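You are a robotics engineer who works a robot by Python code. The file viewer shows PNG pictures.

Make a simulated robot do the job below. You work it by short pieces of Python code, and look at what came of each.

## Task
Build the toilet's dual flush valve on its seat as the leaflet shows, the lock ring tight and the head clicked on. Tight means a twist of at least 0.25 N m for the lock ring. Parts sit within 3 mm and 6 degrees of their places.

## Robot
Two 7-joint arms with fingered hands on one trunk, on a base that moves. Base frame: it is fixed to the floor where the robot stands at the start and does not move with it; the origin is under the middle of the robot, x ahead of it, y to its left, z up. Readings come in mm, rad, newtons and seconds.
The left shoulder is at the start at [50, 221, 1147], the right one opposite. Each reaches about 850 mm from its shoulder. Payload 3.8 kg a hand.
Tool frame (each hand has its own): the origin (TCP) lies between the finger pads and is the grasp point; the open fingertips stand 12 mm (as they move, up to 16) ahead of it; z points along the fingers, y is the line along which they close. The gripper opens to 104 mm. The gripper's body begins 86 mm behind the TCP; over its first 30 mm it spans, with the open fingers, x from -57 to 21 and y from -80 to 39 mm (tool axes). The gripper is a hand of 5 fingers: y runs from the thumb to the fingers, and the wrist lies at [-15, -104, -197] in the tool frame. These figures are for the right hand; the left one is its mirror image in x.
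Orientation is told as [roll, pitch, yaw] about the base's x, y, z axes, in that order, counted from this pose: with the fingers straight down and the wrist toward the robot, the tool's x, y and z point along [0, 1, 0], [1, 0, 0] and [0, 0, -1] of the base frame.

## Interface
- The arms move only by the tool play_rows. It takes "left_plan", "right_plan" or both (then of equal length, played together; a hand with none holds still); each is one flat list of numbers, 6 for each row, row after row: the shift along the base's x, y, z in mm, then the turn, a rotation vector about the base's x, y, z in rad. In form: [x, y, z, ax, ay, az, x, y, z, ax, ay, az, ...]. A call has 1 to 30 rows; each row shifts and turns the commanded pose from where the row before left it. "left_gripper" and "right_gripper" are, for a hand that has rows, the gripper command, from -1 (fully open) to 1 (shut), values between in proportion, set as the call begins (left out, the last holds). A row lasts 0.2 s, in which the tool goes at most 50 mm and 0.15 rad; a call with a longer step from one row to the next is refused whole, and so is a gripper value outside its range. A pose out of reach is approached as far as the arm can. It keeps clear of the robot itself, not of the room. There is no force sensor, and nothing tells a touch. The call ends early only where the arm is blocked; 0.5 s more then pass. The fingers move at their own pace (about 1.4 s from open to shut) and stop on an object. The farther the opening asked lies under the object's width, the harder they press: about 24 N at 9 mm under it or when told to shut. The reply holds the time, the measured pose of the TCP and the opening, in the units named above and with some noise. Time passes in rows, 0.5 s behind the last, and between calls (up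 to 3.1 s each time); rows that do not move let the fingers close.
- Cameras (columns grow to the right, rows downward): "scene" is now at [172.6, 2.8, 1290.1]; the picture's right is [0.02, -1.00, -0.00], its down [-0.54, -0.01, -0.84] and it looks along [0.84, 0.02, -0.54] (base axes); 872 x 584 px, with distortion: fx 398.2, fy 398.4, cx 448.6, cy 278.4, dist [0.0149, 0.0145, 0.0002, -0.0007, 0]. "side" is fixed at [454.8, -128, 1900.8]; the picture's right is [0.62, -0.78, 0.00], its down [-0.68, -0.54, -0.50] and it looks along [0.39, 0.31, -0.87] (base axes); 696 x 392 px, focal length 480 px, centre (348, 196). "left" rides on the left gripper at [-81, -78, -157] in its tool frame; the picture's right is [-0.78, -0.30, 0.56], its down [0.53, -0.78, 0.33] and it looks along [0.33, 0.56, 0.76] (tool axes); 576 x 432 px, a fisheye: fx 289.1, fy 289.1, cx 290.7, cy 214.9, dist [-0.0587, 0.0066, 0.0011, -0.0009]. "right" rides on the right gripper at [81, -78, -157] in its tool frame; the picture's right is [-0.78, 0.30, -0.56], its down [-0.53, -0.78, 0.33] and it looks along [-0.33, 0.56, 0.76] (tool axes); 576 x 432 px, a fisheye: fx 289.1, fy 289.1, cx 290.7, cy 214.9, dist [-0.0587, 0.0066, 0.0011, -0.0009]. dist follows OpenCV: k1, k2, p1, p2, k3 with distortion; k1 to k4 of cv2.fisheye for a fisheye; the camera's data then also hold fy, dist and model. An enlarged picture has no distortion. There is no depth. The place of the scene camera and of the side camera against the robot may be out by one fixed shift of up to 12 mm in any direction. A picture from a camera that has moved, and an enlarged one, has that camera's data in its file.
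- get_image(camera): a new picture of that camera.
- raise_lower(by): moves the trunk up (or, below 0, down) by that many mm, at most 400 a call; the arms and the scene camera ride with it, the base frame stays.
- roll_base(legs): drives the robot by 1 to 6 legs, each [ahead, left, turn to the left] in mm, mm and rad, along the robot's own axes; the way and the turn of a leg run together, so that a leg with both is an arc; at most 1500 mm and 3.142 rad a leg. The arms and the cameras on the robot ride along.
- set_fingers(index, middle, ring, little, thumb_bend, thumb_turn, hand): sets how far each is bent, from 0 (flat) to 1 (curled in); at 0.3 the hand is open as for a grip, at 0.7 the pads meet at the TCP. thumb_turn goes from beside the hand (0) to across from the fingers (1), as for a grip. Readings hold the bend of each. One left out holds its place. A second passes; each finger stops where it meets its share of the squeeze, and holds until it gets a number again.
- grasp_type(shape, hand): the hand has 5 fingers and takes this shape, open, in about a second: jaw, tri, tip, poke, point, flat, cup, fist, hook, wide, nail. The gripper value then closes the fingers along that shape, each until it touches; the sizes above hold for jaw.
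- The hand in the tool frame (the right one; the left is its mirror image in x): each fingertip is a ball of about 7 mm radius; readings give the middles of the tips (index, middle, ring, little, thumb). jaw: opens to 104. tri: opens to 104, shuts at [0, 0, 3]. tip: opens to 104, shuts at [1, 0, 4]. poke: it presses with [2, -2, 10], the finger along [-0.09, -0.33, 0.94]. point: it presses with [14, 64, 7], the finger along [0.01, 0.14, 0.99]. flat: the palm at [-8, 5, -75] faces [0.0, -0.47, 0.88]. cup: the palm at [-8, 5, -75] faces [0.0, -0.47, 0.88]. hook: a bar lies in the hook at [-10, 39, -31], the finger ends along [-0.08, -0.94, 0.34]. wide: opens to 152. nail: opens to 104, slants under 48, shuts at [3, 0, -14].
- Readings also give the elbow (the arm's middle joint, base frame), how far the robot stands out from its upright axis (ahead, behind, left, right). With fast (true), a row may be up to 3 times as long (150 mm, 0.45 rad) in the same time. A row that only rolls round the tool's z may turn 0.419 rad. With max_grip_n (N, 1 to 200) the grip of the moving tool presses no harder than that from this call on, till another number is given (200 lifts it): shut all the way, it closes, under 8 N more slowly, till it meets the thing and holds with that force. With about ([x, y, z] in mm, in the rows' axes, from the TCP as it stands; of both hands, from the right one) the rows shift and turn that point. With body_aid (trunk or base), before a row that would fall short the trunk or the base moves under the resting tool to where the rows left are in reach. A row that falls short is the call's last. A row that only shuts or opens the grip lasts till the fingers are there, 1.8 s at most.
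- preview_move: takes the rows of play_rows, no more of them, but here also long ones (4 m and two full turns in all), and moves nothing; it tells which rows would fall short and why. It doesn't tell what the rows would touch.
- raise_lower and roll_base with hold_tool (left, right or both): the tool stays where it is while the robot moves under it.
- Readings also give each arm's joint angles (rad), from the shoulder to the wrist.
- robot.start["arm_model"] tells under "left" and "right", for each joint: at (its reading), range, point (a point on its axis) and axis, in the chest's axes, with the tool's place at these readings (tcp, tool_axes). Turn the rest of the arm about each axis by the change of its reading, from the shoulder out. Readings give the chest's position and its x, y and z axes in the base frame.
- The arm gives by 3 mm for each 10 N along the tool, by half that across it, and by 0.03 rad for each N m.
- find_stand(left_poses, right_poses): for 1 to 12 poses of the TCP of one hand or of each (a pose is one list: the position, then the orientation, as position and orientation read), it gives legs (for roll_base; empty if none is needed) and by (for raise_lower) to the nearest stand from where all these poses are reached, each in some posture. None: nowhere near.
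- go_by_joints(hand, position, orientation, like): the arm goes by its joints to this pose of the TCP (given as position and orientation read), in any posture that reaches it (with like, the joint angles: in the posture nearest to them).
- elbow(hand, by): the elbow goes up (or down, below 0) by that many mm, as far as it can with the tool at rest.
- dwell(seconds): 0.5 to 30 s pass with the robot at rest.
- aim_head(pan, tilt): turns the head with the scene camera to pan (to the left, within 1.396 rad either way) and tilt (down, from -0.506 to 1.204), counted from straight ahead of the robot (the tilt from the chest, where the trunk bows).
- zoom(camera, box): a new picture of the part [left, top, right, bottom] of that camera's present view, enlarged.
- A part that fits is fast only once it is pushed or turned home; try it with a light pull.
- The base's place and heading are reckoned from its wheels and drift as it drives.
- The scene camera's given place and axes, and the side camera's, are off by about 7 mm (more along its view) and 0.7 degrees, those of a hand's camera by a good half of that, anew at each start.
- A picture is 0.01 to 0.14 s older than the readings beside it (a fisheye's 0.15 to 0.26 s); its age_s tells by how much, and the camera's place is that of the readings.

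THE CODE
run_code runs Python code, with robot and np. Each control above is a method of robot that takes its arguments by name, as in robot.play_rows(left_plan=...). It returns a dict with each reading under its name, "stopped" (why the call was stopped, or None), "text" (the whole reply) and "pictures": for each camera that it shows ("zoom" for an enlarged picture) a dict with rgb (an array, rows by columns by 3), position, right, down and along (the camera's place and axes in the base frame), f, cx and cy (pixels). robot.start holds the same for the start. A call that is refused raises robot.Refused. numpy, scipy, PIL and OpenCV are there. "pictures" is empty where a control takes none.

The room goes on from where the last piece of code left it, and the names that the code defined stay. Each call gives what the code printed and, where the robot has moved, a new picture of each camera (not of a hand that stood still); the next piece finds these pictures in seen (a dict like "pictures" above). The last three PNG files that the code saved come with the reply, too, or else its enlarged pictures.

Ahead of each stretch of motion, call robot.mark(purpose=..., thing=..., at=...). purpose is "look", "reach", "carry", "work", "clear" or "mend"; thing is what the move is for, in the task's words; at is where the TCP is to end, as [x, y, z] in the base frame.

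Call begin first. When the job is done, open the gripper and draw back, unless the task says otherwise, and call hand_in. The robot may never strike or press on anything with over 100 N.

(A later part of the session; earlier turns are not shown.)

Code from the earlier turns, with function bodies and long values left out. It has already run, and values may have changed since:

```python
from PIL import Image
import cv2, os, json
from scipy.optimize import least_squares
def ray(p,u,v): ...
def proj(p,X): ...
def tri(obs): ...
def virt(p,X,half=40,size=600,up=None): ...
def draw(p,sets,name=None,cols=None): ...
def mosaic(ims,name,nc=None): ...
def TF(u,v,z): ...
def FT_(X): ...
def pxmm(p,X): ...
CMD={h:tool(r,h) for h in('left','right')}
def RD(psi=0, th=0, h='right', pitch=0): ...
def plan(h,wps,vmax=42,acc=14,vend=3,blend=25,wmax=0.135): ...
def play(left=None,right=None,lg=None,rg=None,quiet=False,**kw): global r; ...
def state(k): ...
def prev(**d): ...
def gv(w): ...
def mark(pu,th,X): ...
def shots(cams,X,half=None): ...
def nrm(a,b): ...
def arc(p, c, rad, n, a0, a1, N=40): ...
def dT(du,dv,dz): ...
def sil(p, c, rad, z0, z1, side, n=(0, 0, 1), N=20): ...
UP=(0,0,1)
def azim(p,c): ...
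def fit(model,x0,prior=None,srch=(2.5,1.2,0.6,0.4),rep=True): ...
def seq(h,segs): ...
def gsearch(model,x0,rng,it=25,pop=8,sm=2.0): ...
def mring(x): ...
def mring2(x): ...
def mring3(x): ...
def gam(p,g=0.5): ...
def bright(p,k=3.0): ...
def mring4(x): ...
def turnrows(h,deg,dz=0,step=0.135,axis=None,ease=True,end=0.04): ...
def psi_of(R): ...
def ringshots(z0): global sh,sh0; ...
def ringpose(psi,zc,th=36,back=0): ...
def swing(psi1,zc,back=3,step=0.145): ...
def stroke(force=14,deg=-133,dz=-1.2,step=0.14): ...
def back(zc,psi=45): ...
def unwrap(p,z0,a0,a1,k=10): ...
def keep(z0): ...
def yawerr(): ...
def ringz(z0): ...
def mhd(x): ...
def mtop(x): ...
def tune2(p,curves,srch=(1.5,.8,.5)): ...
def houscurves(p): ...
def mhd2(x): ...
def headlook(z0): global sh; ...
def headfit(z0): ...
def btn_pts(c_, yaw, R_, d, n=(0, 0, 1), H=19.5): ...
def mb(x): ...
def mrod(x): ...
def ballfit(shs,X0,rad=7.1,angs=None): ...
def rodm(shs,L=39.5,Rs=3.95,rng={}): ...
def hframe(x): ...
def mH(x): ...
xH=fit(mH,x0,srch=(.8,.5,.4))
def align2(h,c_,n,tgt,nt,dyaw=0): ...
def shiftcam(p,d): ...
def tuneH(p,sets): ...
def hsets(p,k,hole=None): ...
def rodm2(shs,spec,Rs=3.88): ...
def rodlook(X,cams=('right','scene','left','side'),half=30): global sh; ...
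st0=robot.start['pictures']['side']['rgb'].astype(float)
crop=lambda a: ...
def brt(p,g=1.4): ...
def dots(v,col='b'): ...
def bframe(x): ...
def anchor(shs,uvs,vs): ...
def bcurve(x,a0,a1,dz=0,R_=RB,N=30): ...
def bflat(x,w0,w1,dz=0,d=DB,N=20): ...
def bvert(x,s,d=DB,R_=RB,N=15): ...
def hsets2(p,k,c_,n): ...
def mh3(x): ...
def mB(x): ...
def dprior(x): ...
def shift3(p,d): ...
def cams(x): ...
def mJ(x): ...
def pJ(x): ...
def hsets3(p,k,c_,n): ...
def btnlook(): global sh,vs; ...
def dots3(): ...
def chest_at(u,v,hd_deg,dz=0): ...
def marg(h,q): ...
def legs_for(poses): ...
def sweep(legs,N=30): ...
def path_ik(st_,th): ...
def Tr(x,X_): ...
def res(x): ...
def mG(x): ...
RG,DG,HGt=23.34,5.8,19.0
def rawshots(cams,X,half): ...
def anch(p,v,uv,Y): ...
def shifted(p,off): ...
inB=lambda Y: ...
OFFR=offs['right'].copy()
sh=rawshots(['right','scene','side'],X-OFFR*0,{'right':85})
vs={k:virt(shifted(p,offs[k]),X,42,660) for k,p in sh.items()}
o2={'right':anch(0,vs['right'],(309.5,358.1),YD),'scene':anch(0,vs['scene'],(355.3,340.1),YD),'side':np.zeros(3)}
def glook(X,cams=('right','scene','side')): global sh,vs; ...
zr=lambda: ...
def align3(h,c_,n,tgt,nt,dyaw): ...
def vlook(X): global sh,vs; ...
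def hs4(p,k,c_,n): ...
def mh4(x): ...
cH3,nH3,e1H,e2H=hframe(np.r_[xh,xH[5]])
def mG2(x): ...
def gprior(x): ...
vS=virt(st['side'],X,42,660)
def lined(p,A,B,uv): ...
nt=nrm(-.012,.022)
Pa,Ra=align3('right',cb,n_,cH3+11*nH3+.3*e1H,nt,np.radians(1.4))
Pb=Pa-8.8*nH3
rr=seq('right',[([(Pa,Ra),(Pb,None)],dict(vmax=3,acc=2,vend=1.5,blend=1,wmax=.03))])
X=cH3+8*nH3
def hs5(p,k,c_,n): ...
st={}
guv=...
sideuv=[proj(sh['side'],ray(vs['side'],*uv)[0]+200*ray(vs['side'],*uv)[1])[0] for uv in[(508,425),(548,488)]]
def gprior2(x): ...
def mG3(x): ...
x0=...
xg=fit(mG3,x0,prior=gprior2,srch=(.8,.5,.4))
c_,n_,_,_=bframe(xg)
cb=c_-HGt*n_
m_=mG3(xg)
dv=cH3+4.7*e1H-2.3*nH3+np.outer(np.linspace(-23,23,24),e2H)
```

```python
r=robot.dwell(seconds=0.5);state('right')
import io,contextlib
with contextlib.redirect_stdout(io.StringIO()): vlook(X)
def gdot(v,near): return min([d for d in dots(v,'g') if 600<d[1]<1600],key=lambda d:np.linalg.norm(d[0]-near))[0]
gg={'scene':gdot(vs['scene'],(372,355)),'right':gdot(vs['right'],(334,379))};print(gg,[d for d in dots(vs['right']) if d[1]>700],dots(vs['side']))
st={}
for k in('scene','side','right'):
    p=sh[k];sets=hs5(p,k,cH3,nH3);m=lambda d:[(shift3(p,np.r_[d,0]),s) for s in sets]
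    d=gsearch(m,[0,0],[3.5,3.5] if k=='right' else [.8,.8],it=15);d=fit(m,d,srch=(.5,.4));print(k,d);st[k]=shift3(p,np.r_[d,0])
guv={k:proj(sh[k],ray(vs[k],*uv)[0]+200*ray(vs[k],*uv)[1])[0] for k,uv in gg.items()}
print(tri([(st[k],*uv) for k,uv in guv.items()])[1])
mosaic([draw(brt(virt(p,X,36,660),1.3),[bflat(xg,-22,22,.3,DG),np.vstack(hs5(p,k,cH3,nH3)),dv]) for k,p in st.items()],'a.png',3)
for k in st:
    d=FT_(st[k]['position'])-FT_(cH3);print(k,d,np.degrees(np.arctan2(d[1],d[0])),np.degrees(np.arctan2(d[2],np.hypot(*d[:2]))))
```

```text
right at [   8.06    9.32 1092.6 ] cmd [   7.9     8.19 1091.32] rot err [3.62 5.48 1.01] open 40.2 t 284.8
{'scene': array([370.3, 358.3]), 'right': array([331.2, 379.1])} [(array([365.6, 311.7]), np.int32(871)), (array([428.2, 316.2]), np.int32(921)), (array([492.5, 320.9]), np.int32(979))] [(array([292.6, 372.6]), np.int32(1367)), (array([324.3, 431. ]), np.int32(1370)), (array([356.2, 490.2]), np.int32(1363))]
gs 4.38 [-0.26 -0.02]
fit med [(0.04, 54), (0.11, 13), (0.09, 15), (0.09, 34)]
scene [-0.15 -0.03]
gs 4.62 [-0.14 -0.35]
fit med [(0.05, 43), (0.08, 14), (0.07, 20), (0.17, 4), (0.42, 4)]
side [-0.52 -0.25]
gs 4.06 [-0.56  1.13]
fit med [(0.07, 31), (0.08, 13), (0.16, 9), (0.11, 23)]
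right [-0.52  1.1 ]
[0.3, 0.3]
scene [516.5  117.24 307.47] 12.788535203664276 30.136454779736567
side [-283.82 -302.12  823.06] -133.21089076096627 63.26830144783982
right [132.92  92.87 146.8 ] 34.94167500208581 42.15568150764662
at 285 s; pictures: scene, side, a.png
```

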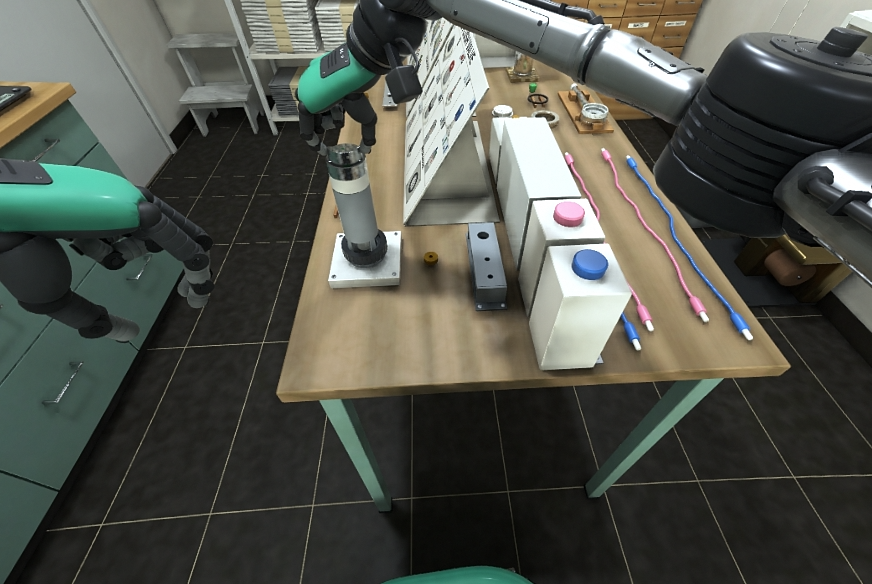

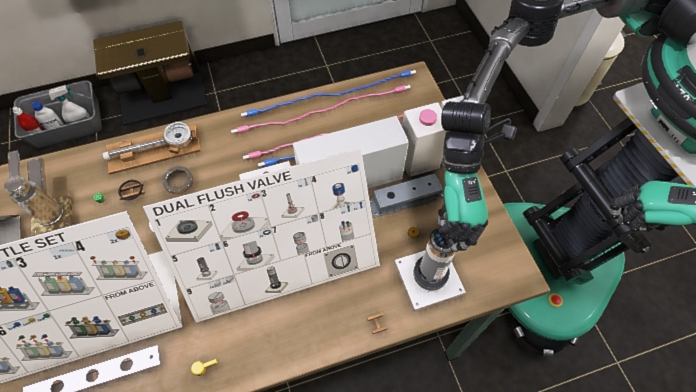

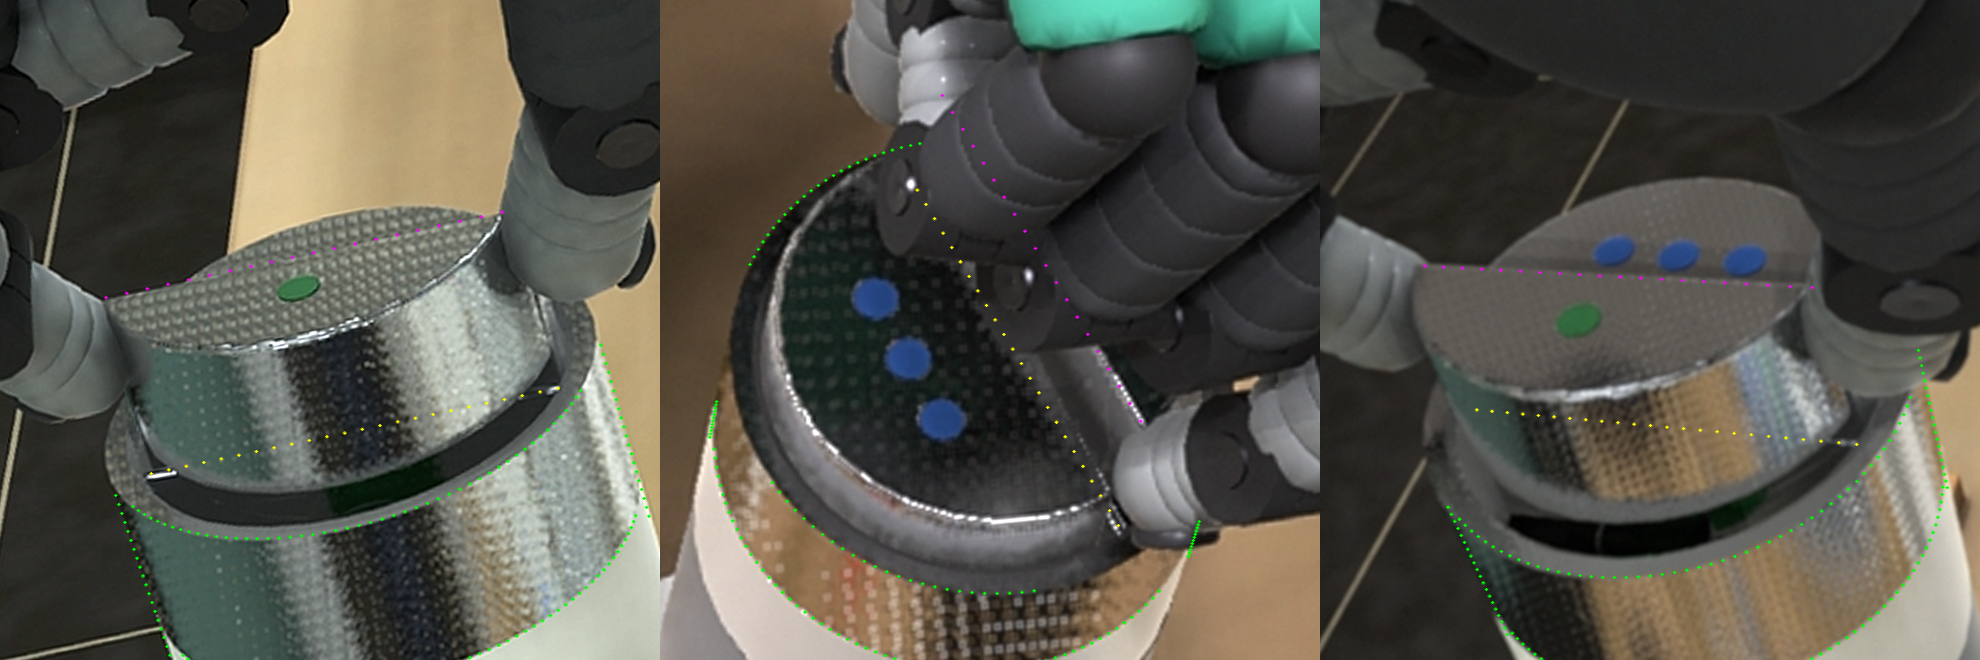

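```python
Pa=CMD['right'][0]+0.95*e1H-0.3*e2H-0.3*nH3;Pb=Pa-5.2*nH3
mark('carry','green button',Pb)
rr=seq('right',[([(Pa,None),(Pb,None)],dict(vmax=1.4,acc=1.4,vend=1.0,blend=.3))]);print(len(rr))
z2=zr()
play(right=np.r_[rr,np.zeros((2,6))])
with contextlib.redirect_stdout(io.StringIO()): vlook(X)
z3=zr();print([[d for d in dots({'rgb':z},'g') if 500<d[1]<1200] for z in(z2,z3)])
print(gdot(vs['scene'],(380,395)))
```

```text
6
right at [   8.75    6.33 1087.4 ] cmd [   8.92    7.75 1085.84] rot err [3.62 5.48 1.01] open 40.2 t 286.5
[[(array([296. , 235.2]), np.int32(793))], [(array([296.9, 235.8]), np.int32(793))]]
[371.1 399.7]
at 287 s; pictures: scene, right, side, a.png
```

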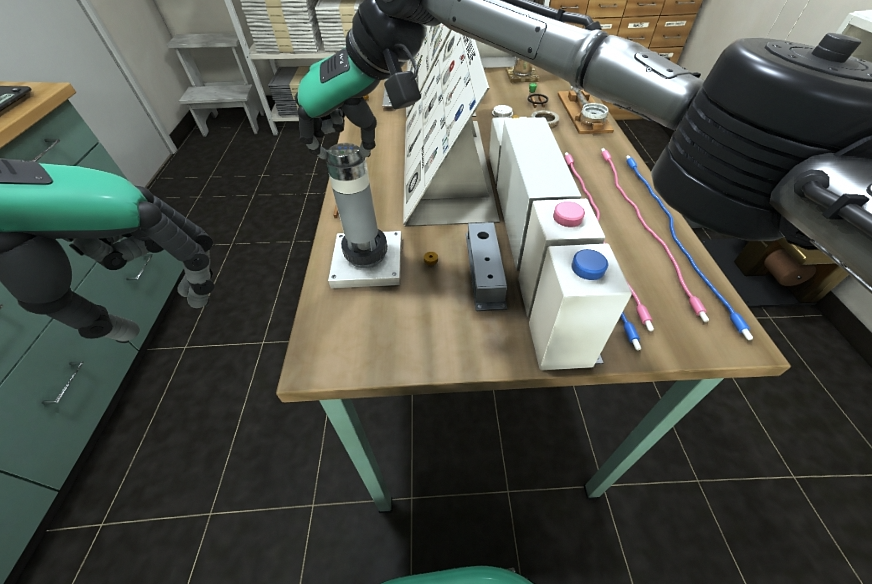

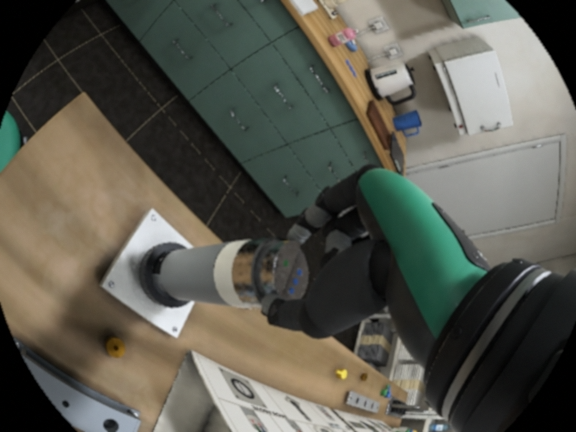

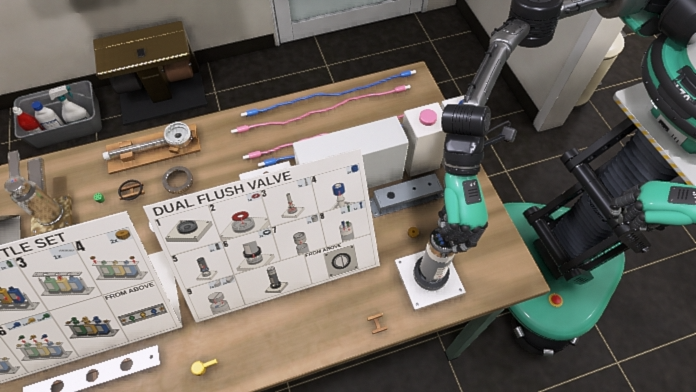

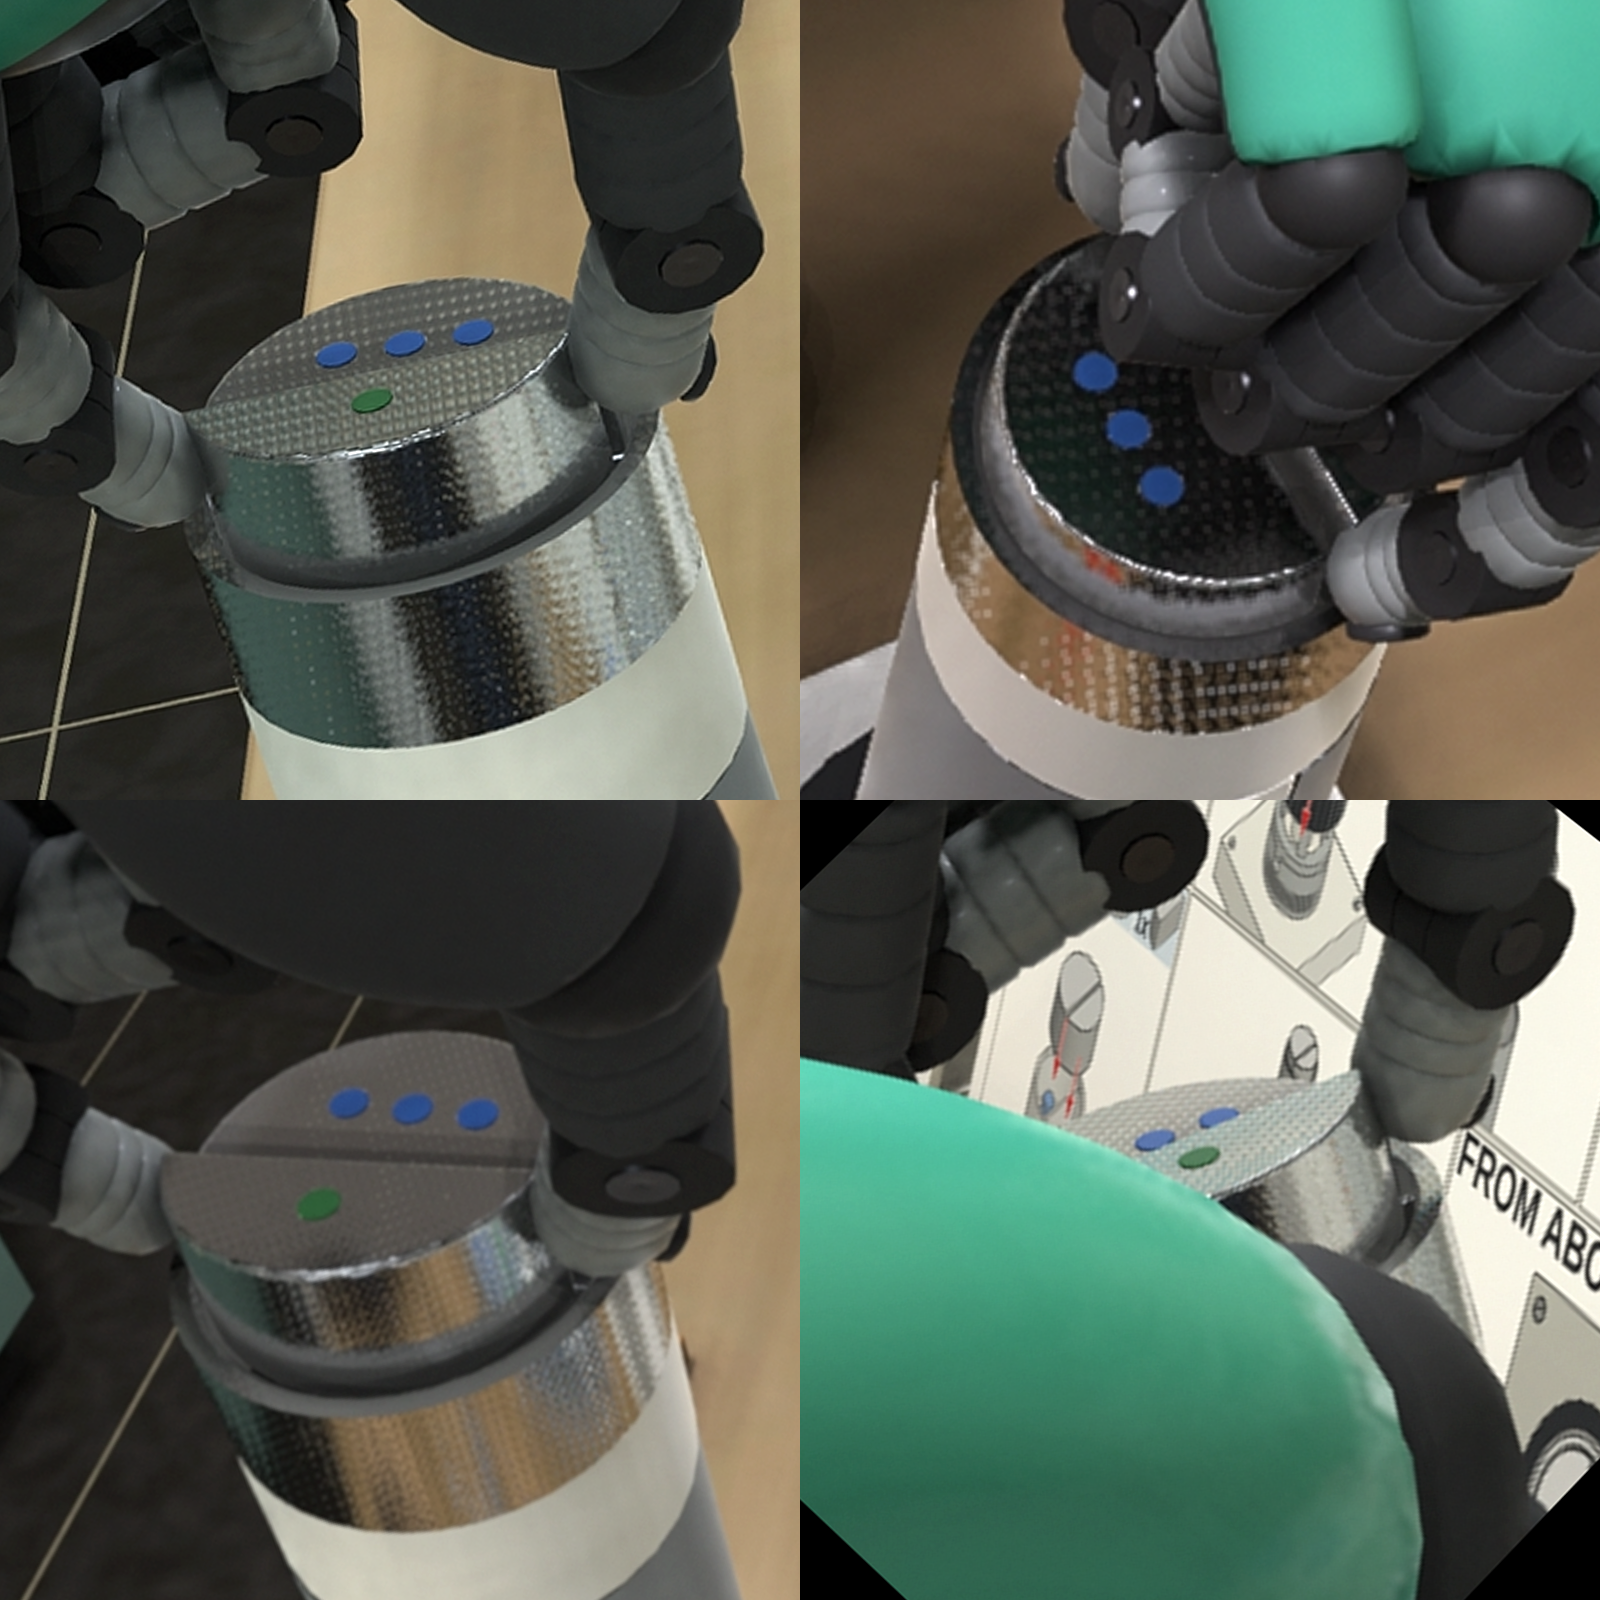

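```python
mark('clear','green button',CMD['right'][0])
play(right=np.zeros((1,6)),rg=gv(60))
with contextlib.redirect_stdout(io.StringIO()): vlook(X)
print(gdot(vs['scene'],(385,450)))
```

```text
right at [   8.41    8.   1087.3 ] cmd [   8.92    7.75 1085.84] rot err [3.62 5.48 1.01] open 59.8 t 288.0
[391.3 455.4]
at 288 s; pictures: scene, right, side, a.png
```

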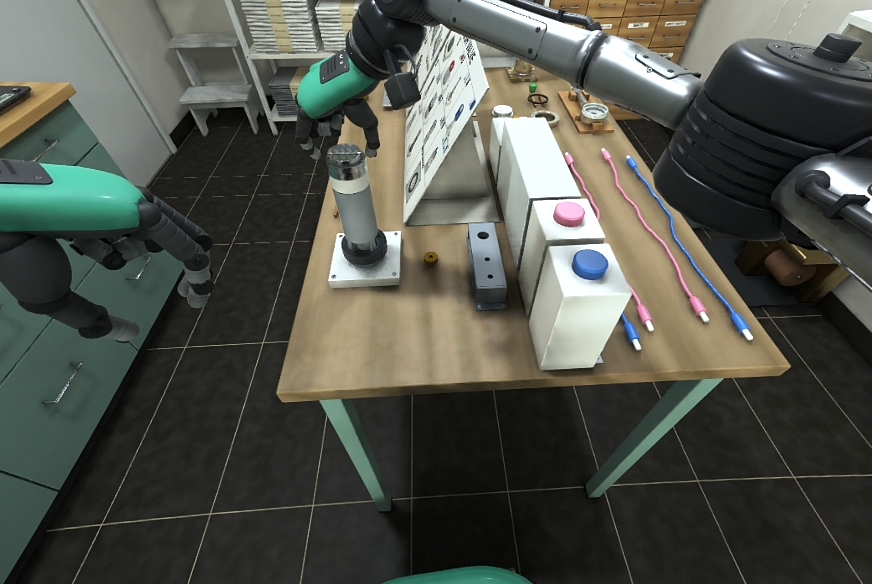

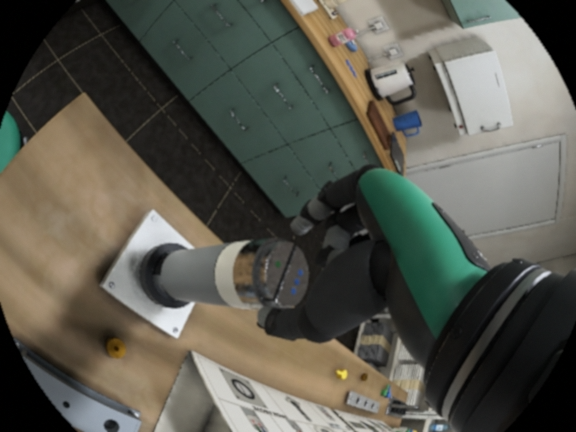

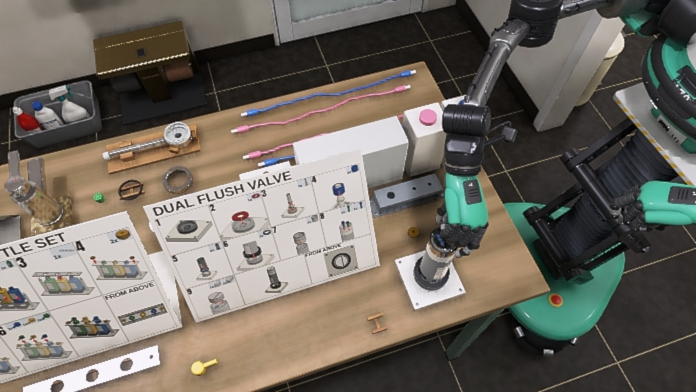

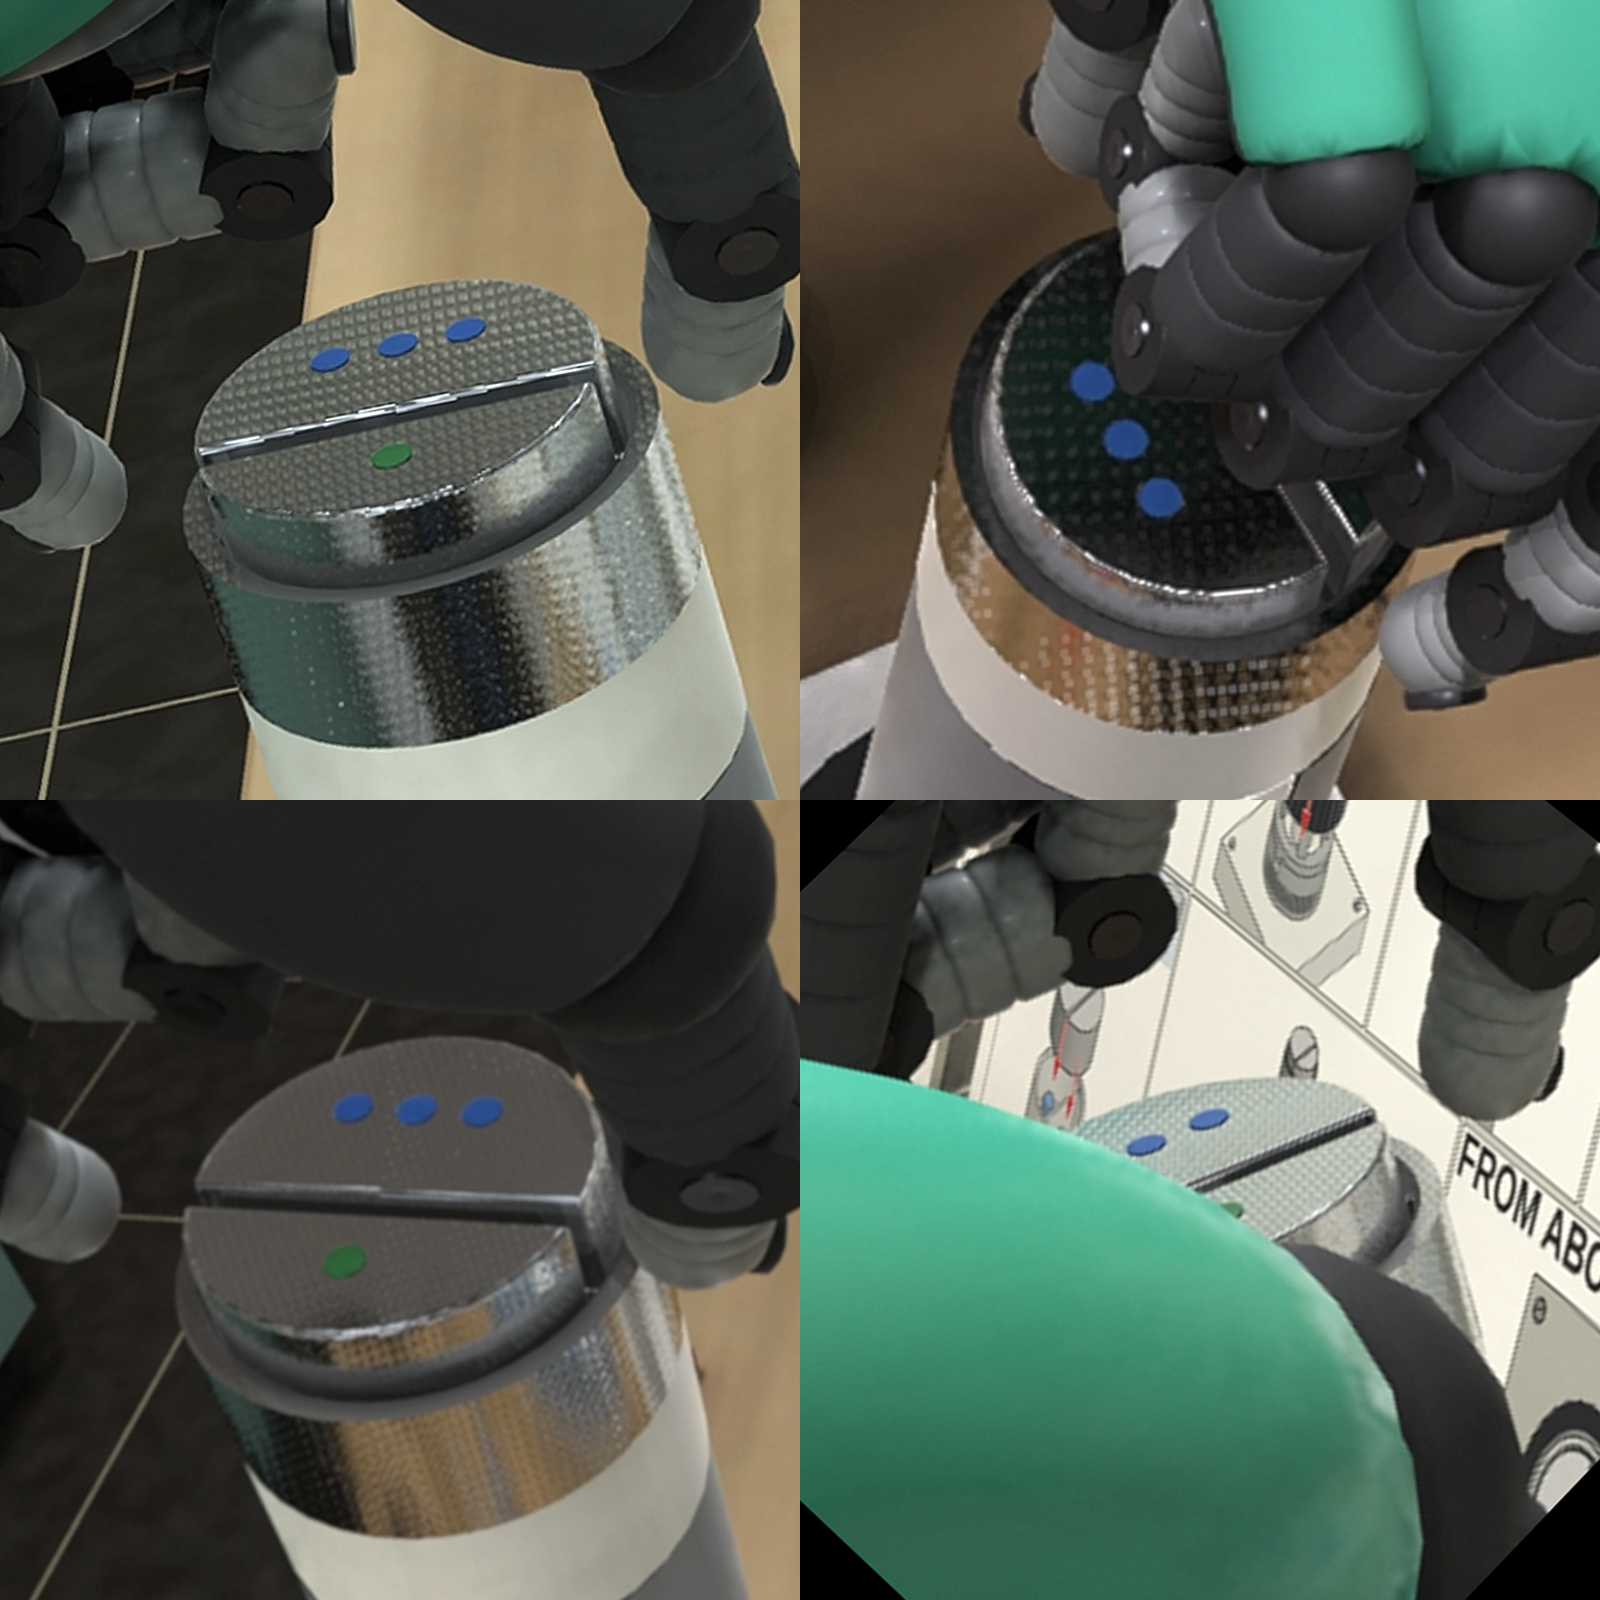

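```python
Pe=TF(210,220,1150)
rr=plan('right',[(CMD['right'][0]+dT(0,0,50),None),(Pe,RD(150,-15))],vmax=36,acc=8,blend=25)
prev(right=rr);mark('clear','green button',Pe)
play(right=rr,left=np.zeros((1,6)),rg=-1,lg=-1)
X=cH3+6*nH3
sH=shots(['scene','side'],X);vH={k:virt(p,X,42,800) for k,p in sH.items()}
Xm=TF(0,0,965);sM=shots(['scene','side'],Xm,{'scene':130,'side':80})
mosaic([v['rgb'] for v in vH.values()]+[brt(virt(p,Xm,135,800),1.2)['rgb'] for p in sM.values()],'a.png',2)
b={k:[d[0] for d in dots(v) if d[1]>700] for k,v in vH.items()};gq={k:[d[0] for d in dots(v,'g') if 700<d[1]<2200] for k,v in vH.items()};print(b,gq)
bs=sorted(b['scene'],key=lambda a:-a[0]);bd_=sorted(b['side'],key=lambda a:a[1])
for a,c in zip(bs,bd_): Y,e=tri([(vH['scene'],*a),(vH['side'],*c)]);print('blue dot',FT_(Y),e)
Y,e=tri([(vH['scene'],*gq['scene'][0]),(vH['side'],*gq['side'][0])]);print('green dot',FT_(Y),e)
```

```text
every row is in reach
right fingertips at the last pose, as now bent (base frame): [[1082.0, 33.0, 1147.0], [1121.0, 47.0, 1199.0], [1116.0, 60.0, 1214.0], [1114.0, 70.0, 1221.0], [1148.0, 68.0, 1148.0]]
left at [ 315.14  -85.79 1136.1 ] cmd [ 316.78  -85.59 1135.  ] rot err [ 0.7  -0.71 -0.26] open 95.5 t 291.2
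right at [ 210.13  220.16 1149.3 ] cmd [ 210.  220. 1150.] rot err [ 0.47 -1.19  1.97] open 94.1 t 291.2
FL [-0.4  -0.53] FR [ 0.08 -0.33] BL [-0.08 -0.18] BR [ 0.21 -0.02] 
scene loc 4 [-0.99 -0.61  1.16] [-0.64  1.38 -0.56] cost 2.1
FL [-0.18 -0.31] FR [-0.21 -0.31] BL [-0.14 -0.1 ] 
side loc 3 [ 0.04 -0.12  0.07] [ 0.12  0.02 -0.08] cost 1.2
FL [-0.33 -0.44] FR [ 0.07 -0.3 ] BL [-0.16 -0.2 ] BR [ 0.16 -0.05] 
scene loc 4 [-0.7  -0.61  0.95] [-0.75  1.01 -0.25] cost 1.2
FL [-0.18 -0.31] FR [-0.21 -0.31] BL [-0.14 -0.1 ] 
side loc 3 [ 0.04 -0.12  0.07] [ 0.12  0.02 -0.08] cost 1.2
{'scene': [array([463.1, 307.3]), array([390.7, 323.3]), array([318.3, 339.4])], 'side': [array([285.8, 371.6]), array([322.5, 433.8]), array([359.2, 496.2])]} {'scene': [array([384.2, 443.5]), array([538.6, 460.9]), array([657.2, 529.9]), array([262.7, 520.8]), array([593.9, 726.2]), array([500. , 752.6])], 'side': [array([523.4, 343.5])]}
blue dot [ -10.75    7.67 1081.93] [0.4, 0.4]
blue dot [ -10.59   -0.33 1082.1 ] [0.4, 0.4]
blue dot [ -10.43   -8.34 1082.27] [0.4, 0.4]
green dot [  13.7     0.31 1082.26] [0.4, 0.4]
at 294 s; pictures: scene, right, left, side, a.png
```

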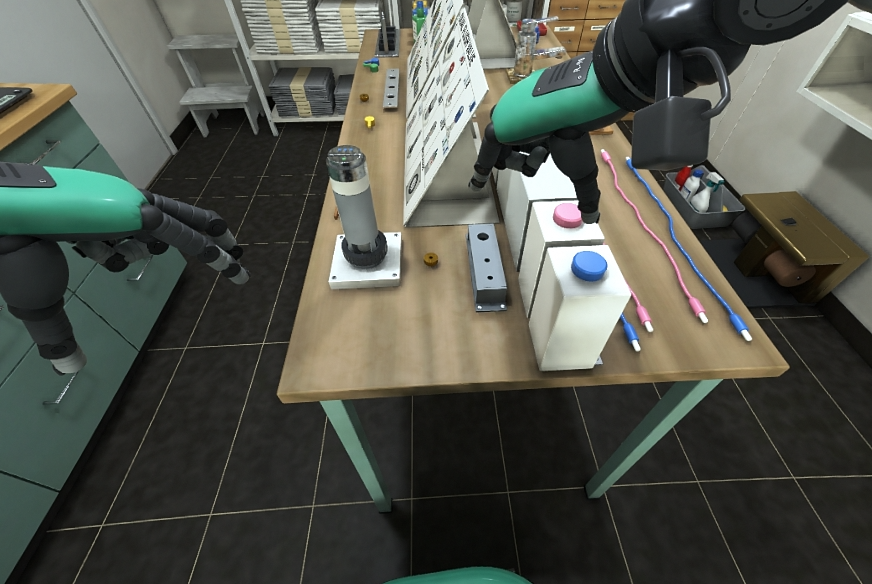

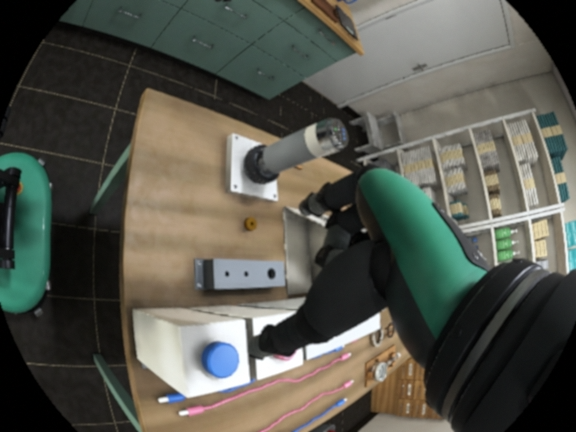

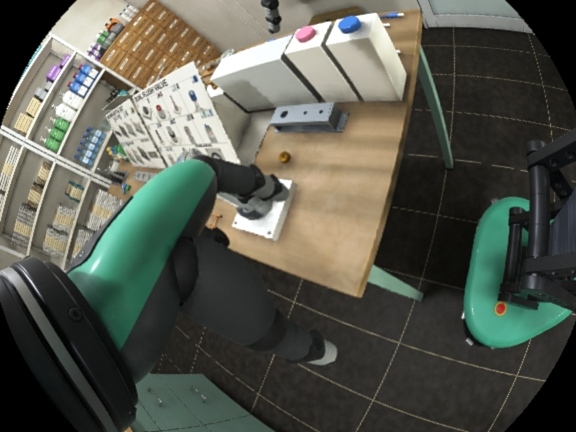

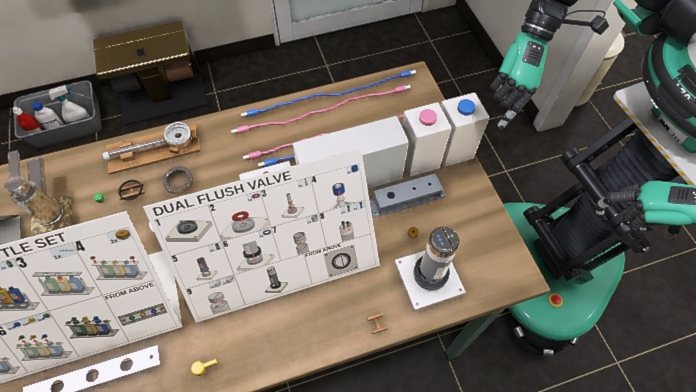

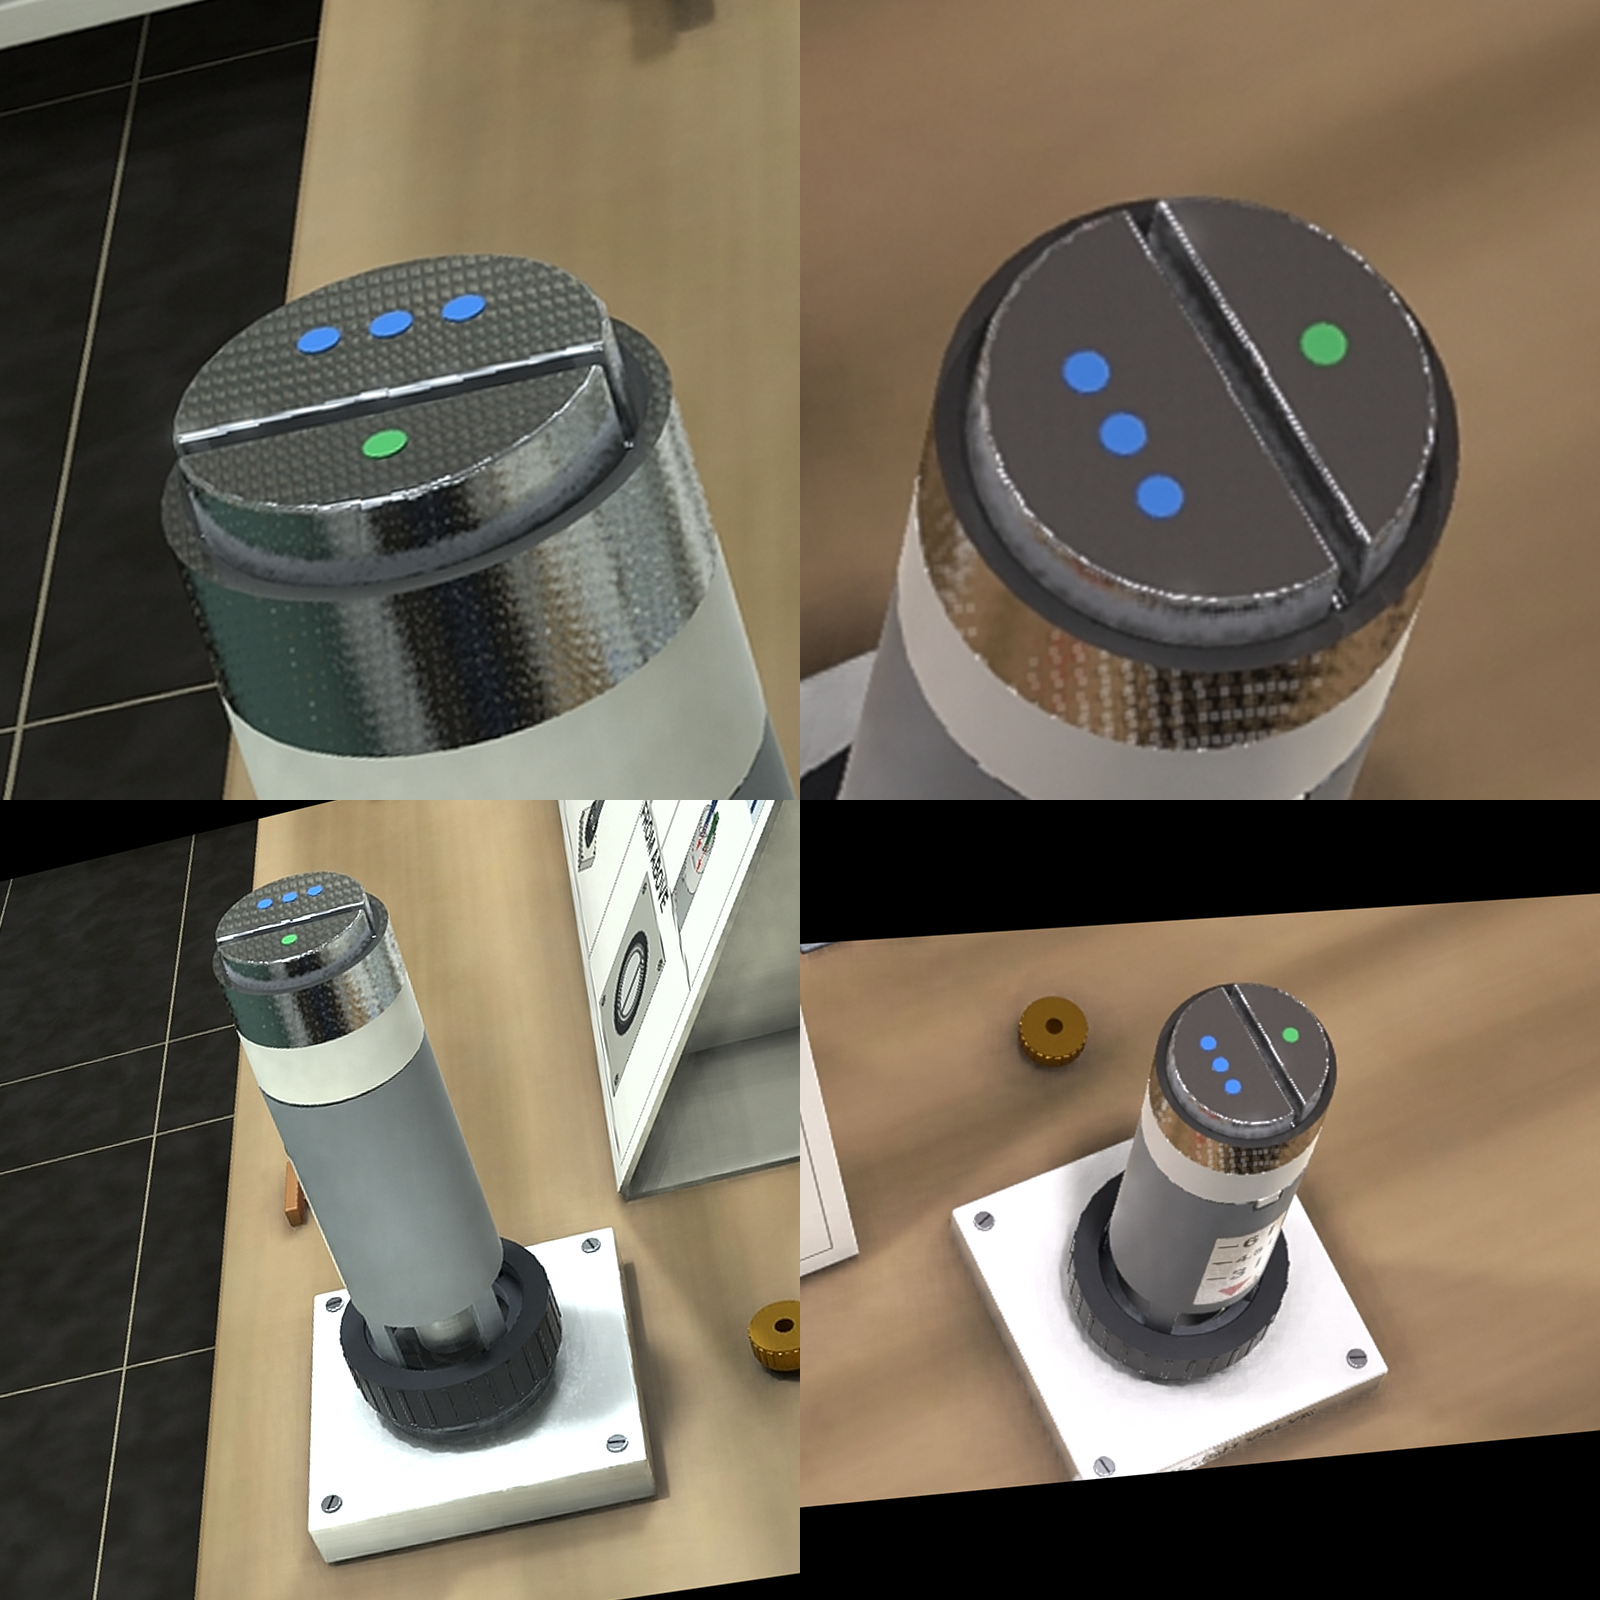

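```python
Xr=TF(0,0,905);sR=shots(['scene','side'],Xr)
def mR(x):
    c_=TF(*x[:3]);o=[]
    for k,p in sR.items():
        a_=azim(p,c_);o+=[(p,arc(p,c_,x[3],UP,a_-125,a_-85,25)),(p,arc(p,c_,x[3],UP,a_+85,a_+115,20)),(p,arc(p,c_,x[3],UP,a_-60,a_+60,50))]
    return o
x0=gsearch(mR,[0,0,912,40],[1.5,1.5,3,3],it=25);xr_=fit(mR,x0,srch=(.7,.5));print(xr_)
now=robot.get_image(camera='side')['pictures']['side']['rgb'].astype(float)
mosaic([draw(brt(virt(p,Xr,60,690),1.5),[np.vstack([s for q,s in mR(xr_) if q is p])]) for p in sR.values()],'a.png',2)
Image.fromarray(cv2.resize(np.clip(128+2*(now-st0),0,255).astype(np.uint8),None,fx=2,fy=2)).save('b.png')
```

```text
FL [-0.33 -0.46] FR [ 0.08 -0.3 ] BL [-0.16 -0.21] BR [ 0.15 -0.06] 
scene loc 4 [-0.72 -0.61  0.98] [-0.76  1.03 -0.21] cost 1.3
FL [-0.18 -0.31] FR [-0.21 -0.32] BL [-0.14 -0.1 ] 
side loc 3 [ 0.04 -0.12  0.07] [ 0.12  0.02 -0.08] cost 1.2
gs 3.96 [ -0.02   0.01 912.3   38.45]
fit med [(0.04, 22), (0.06, 17), (0.03, 41), (0.05, 15), (0.03, 15), (0.1, 29)]
[  0.15   0.03 912.3   38.38]
at 299 s; pictures: a.png, b.png
```

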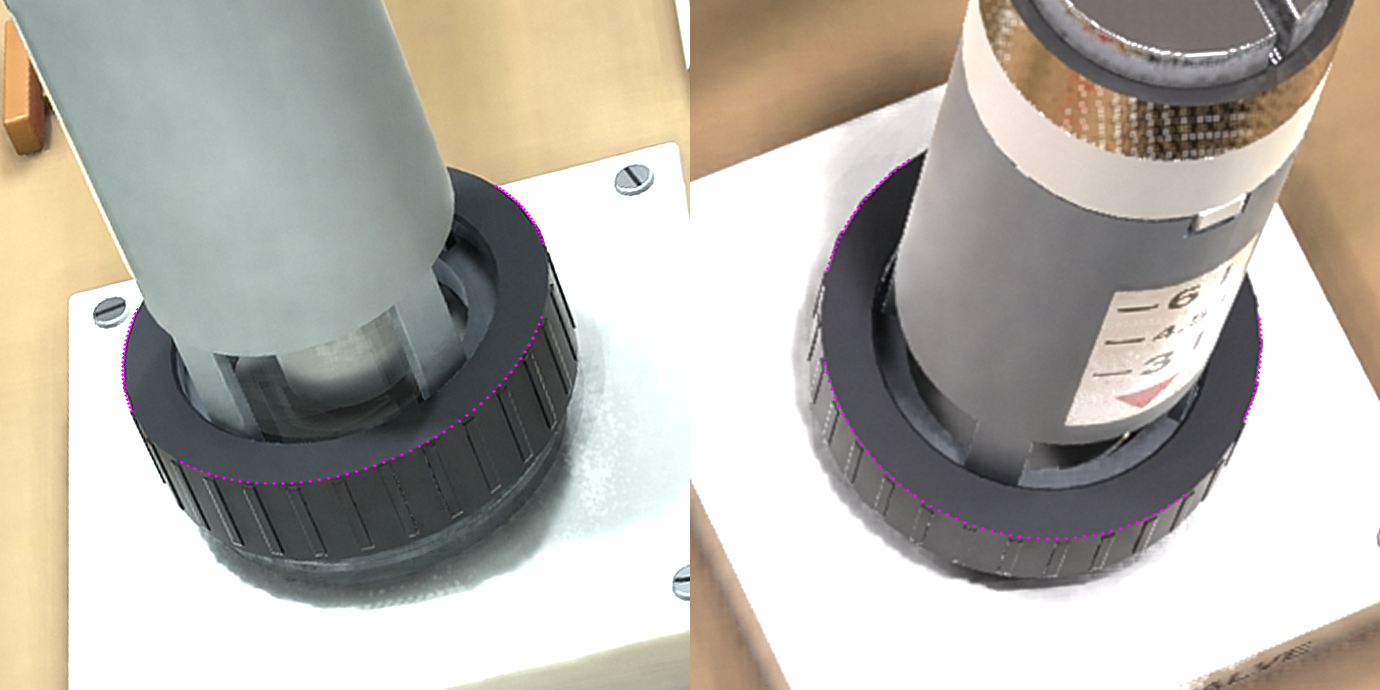

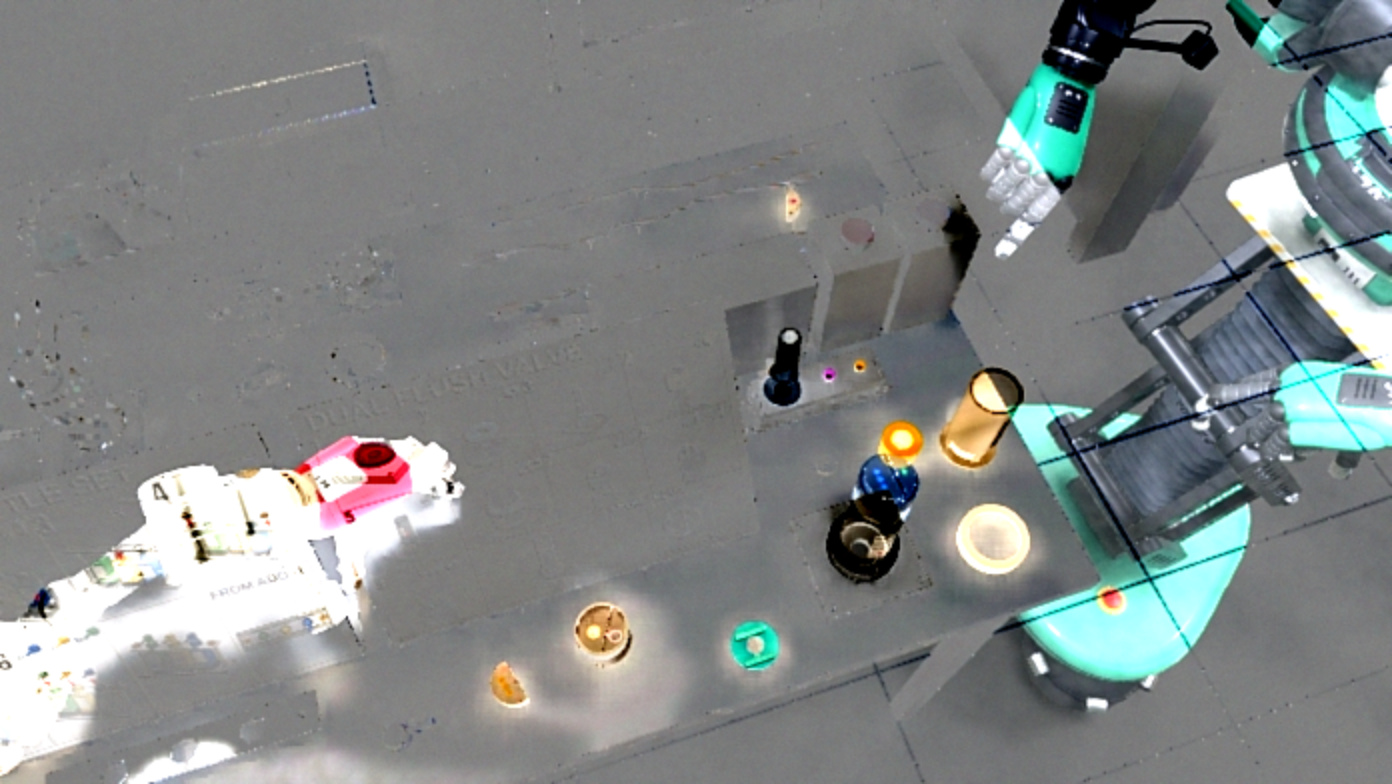

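Request:
hand_in()

```text
Handed in.
```

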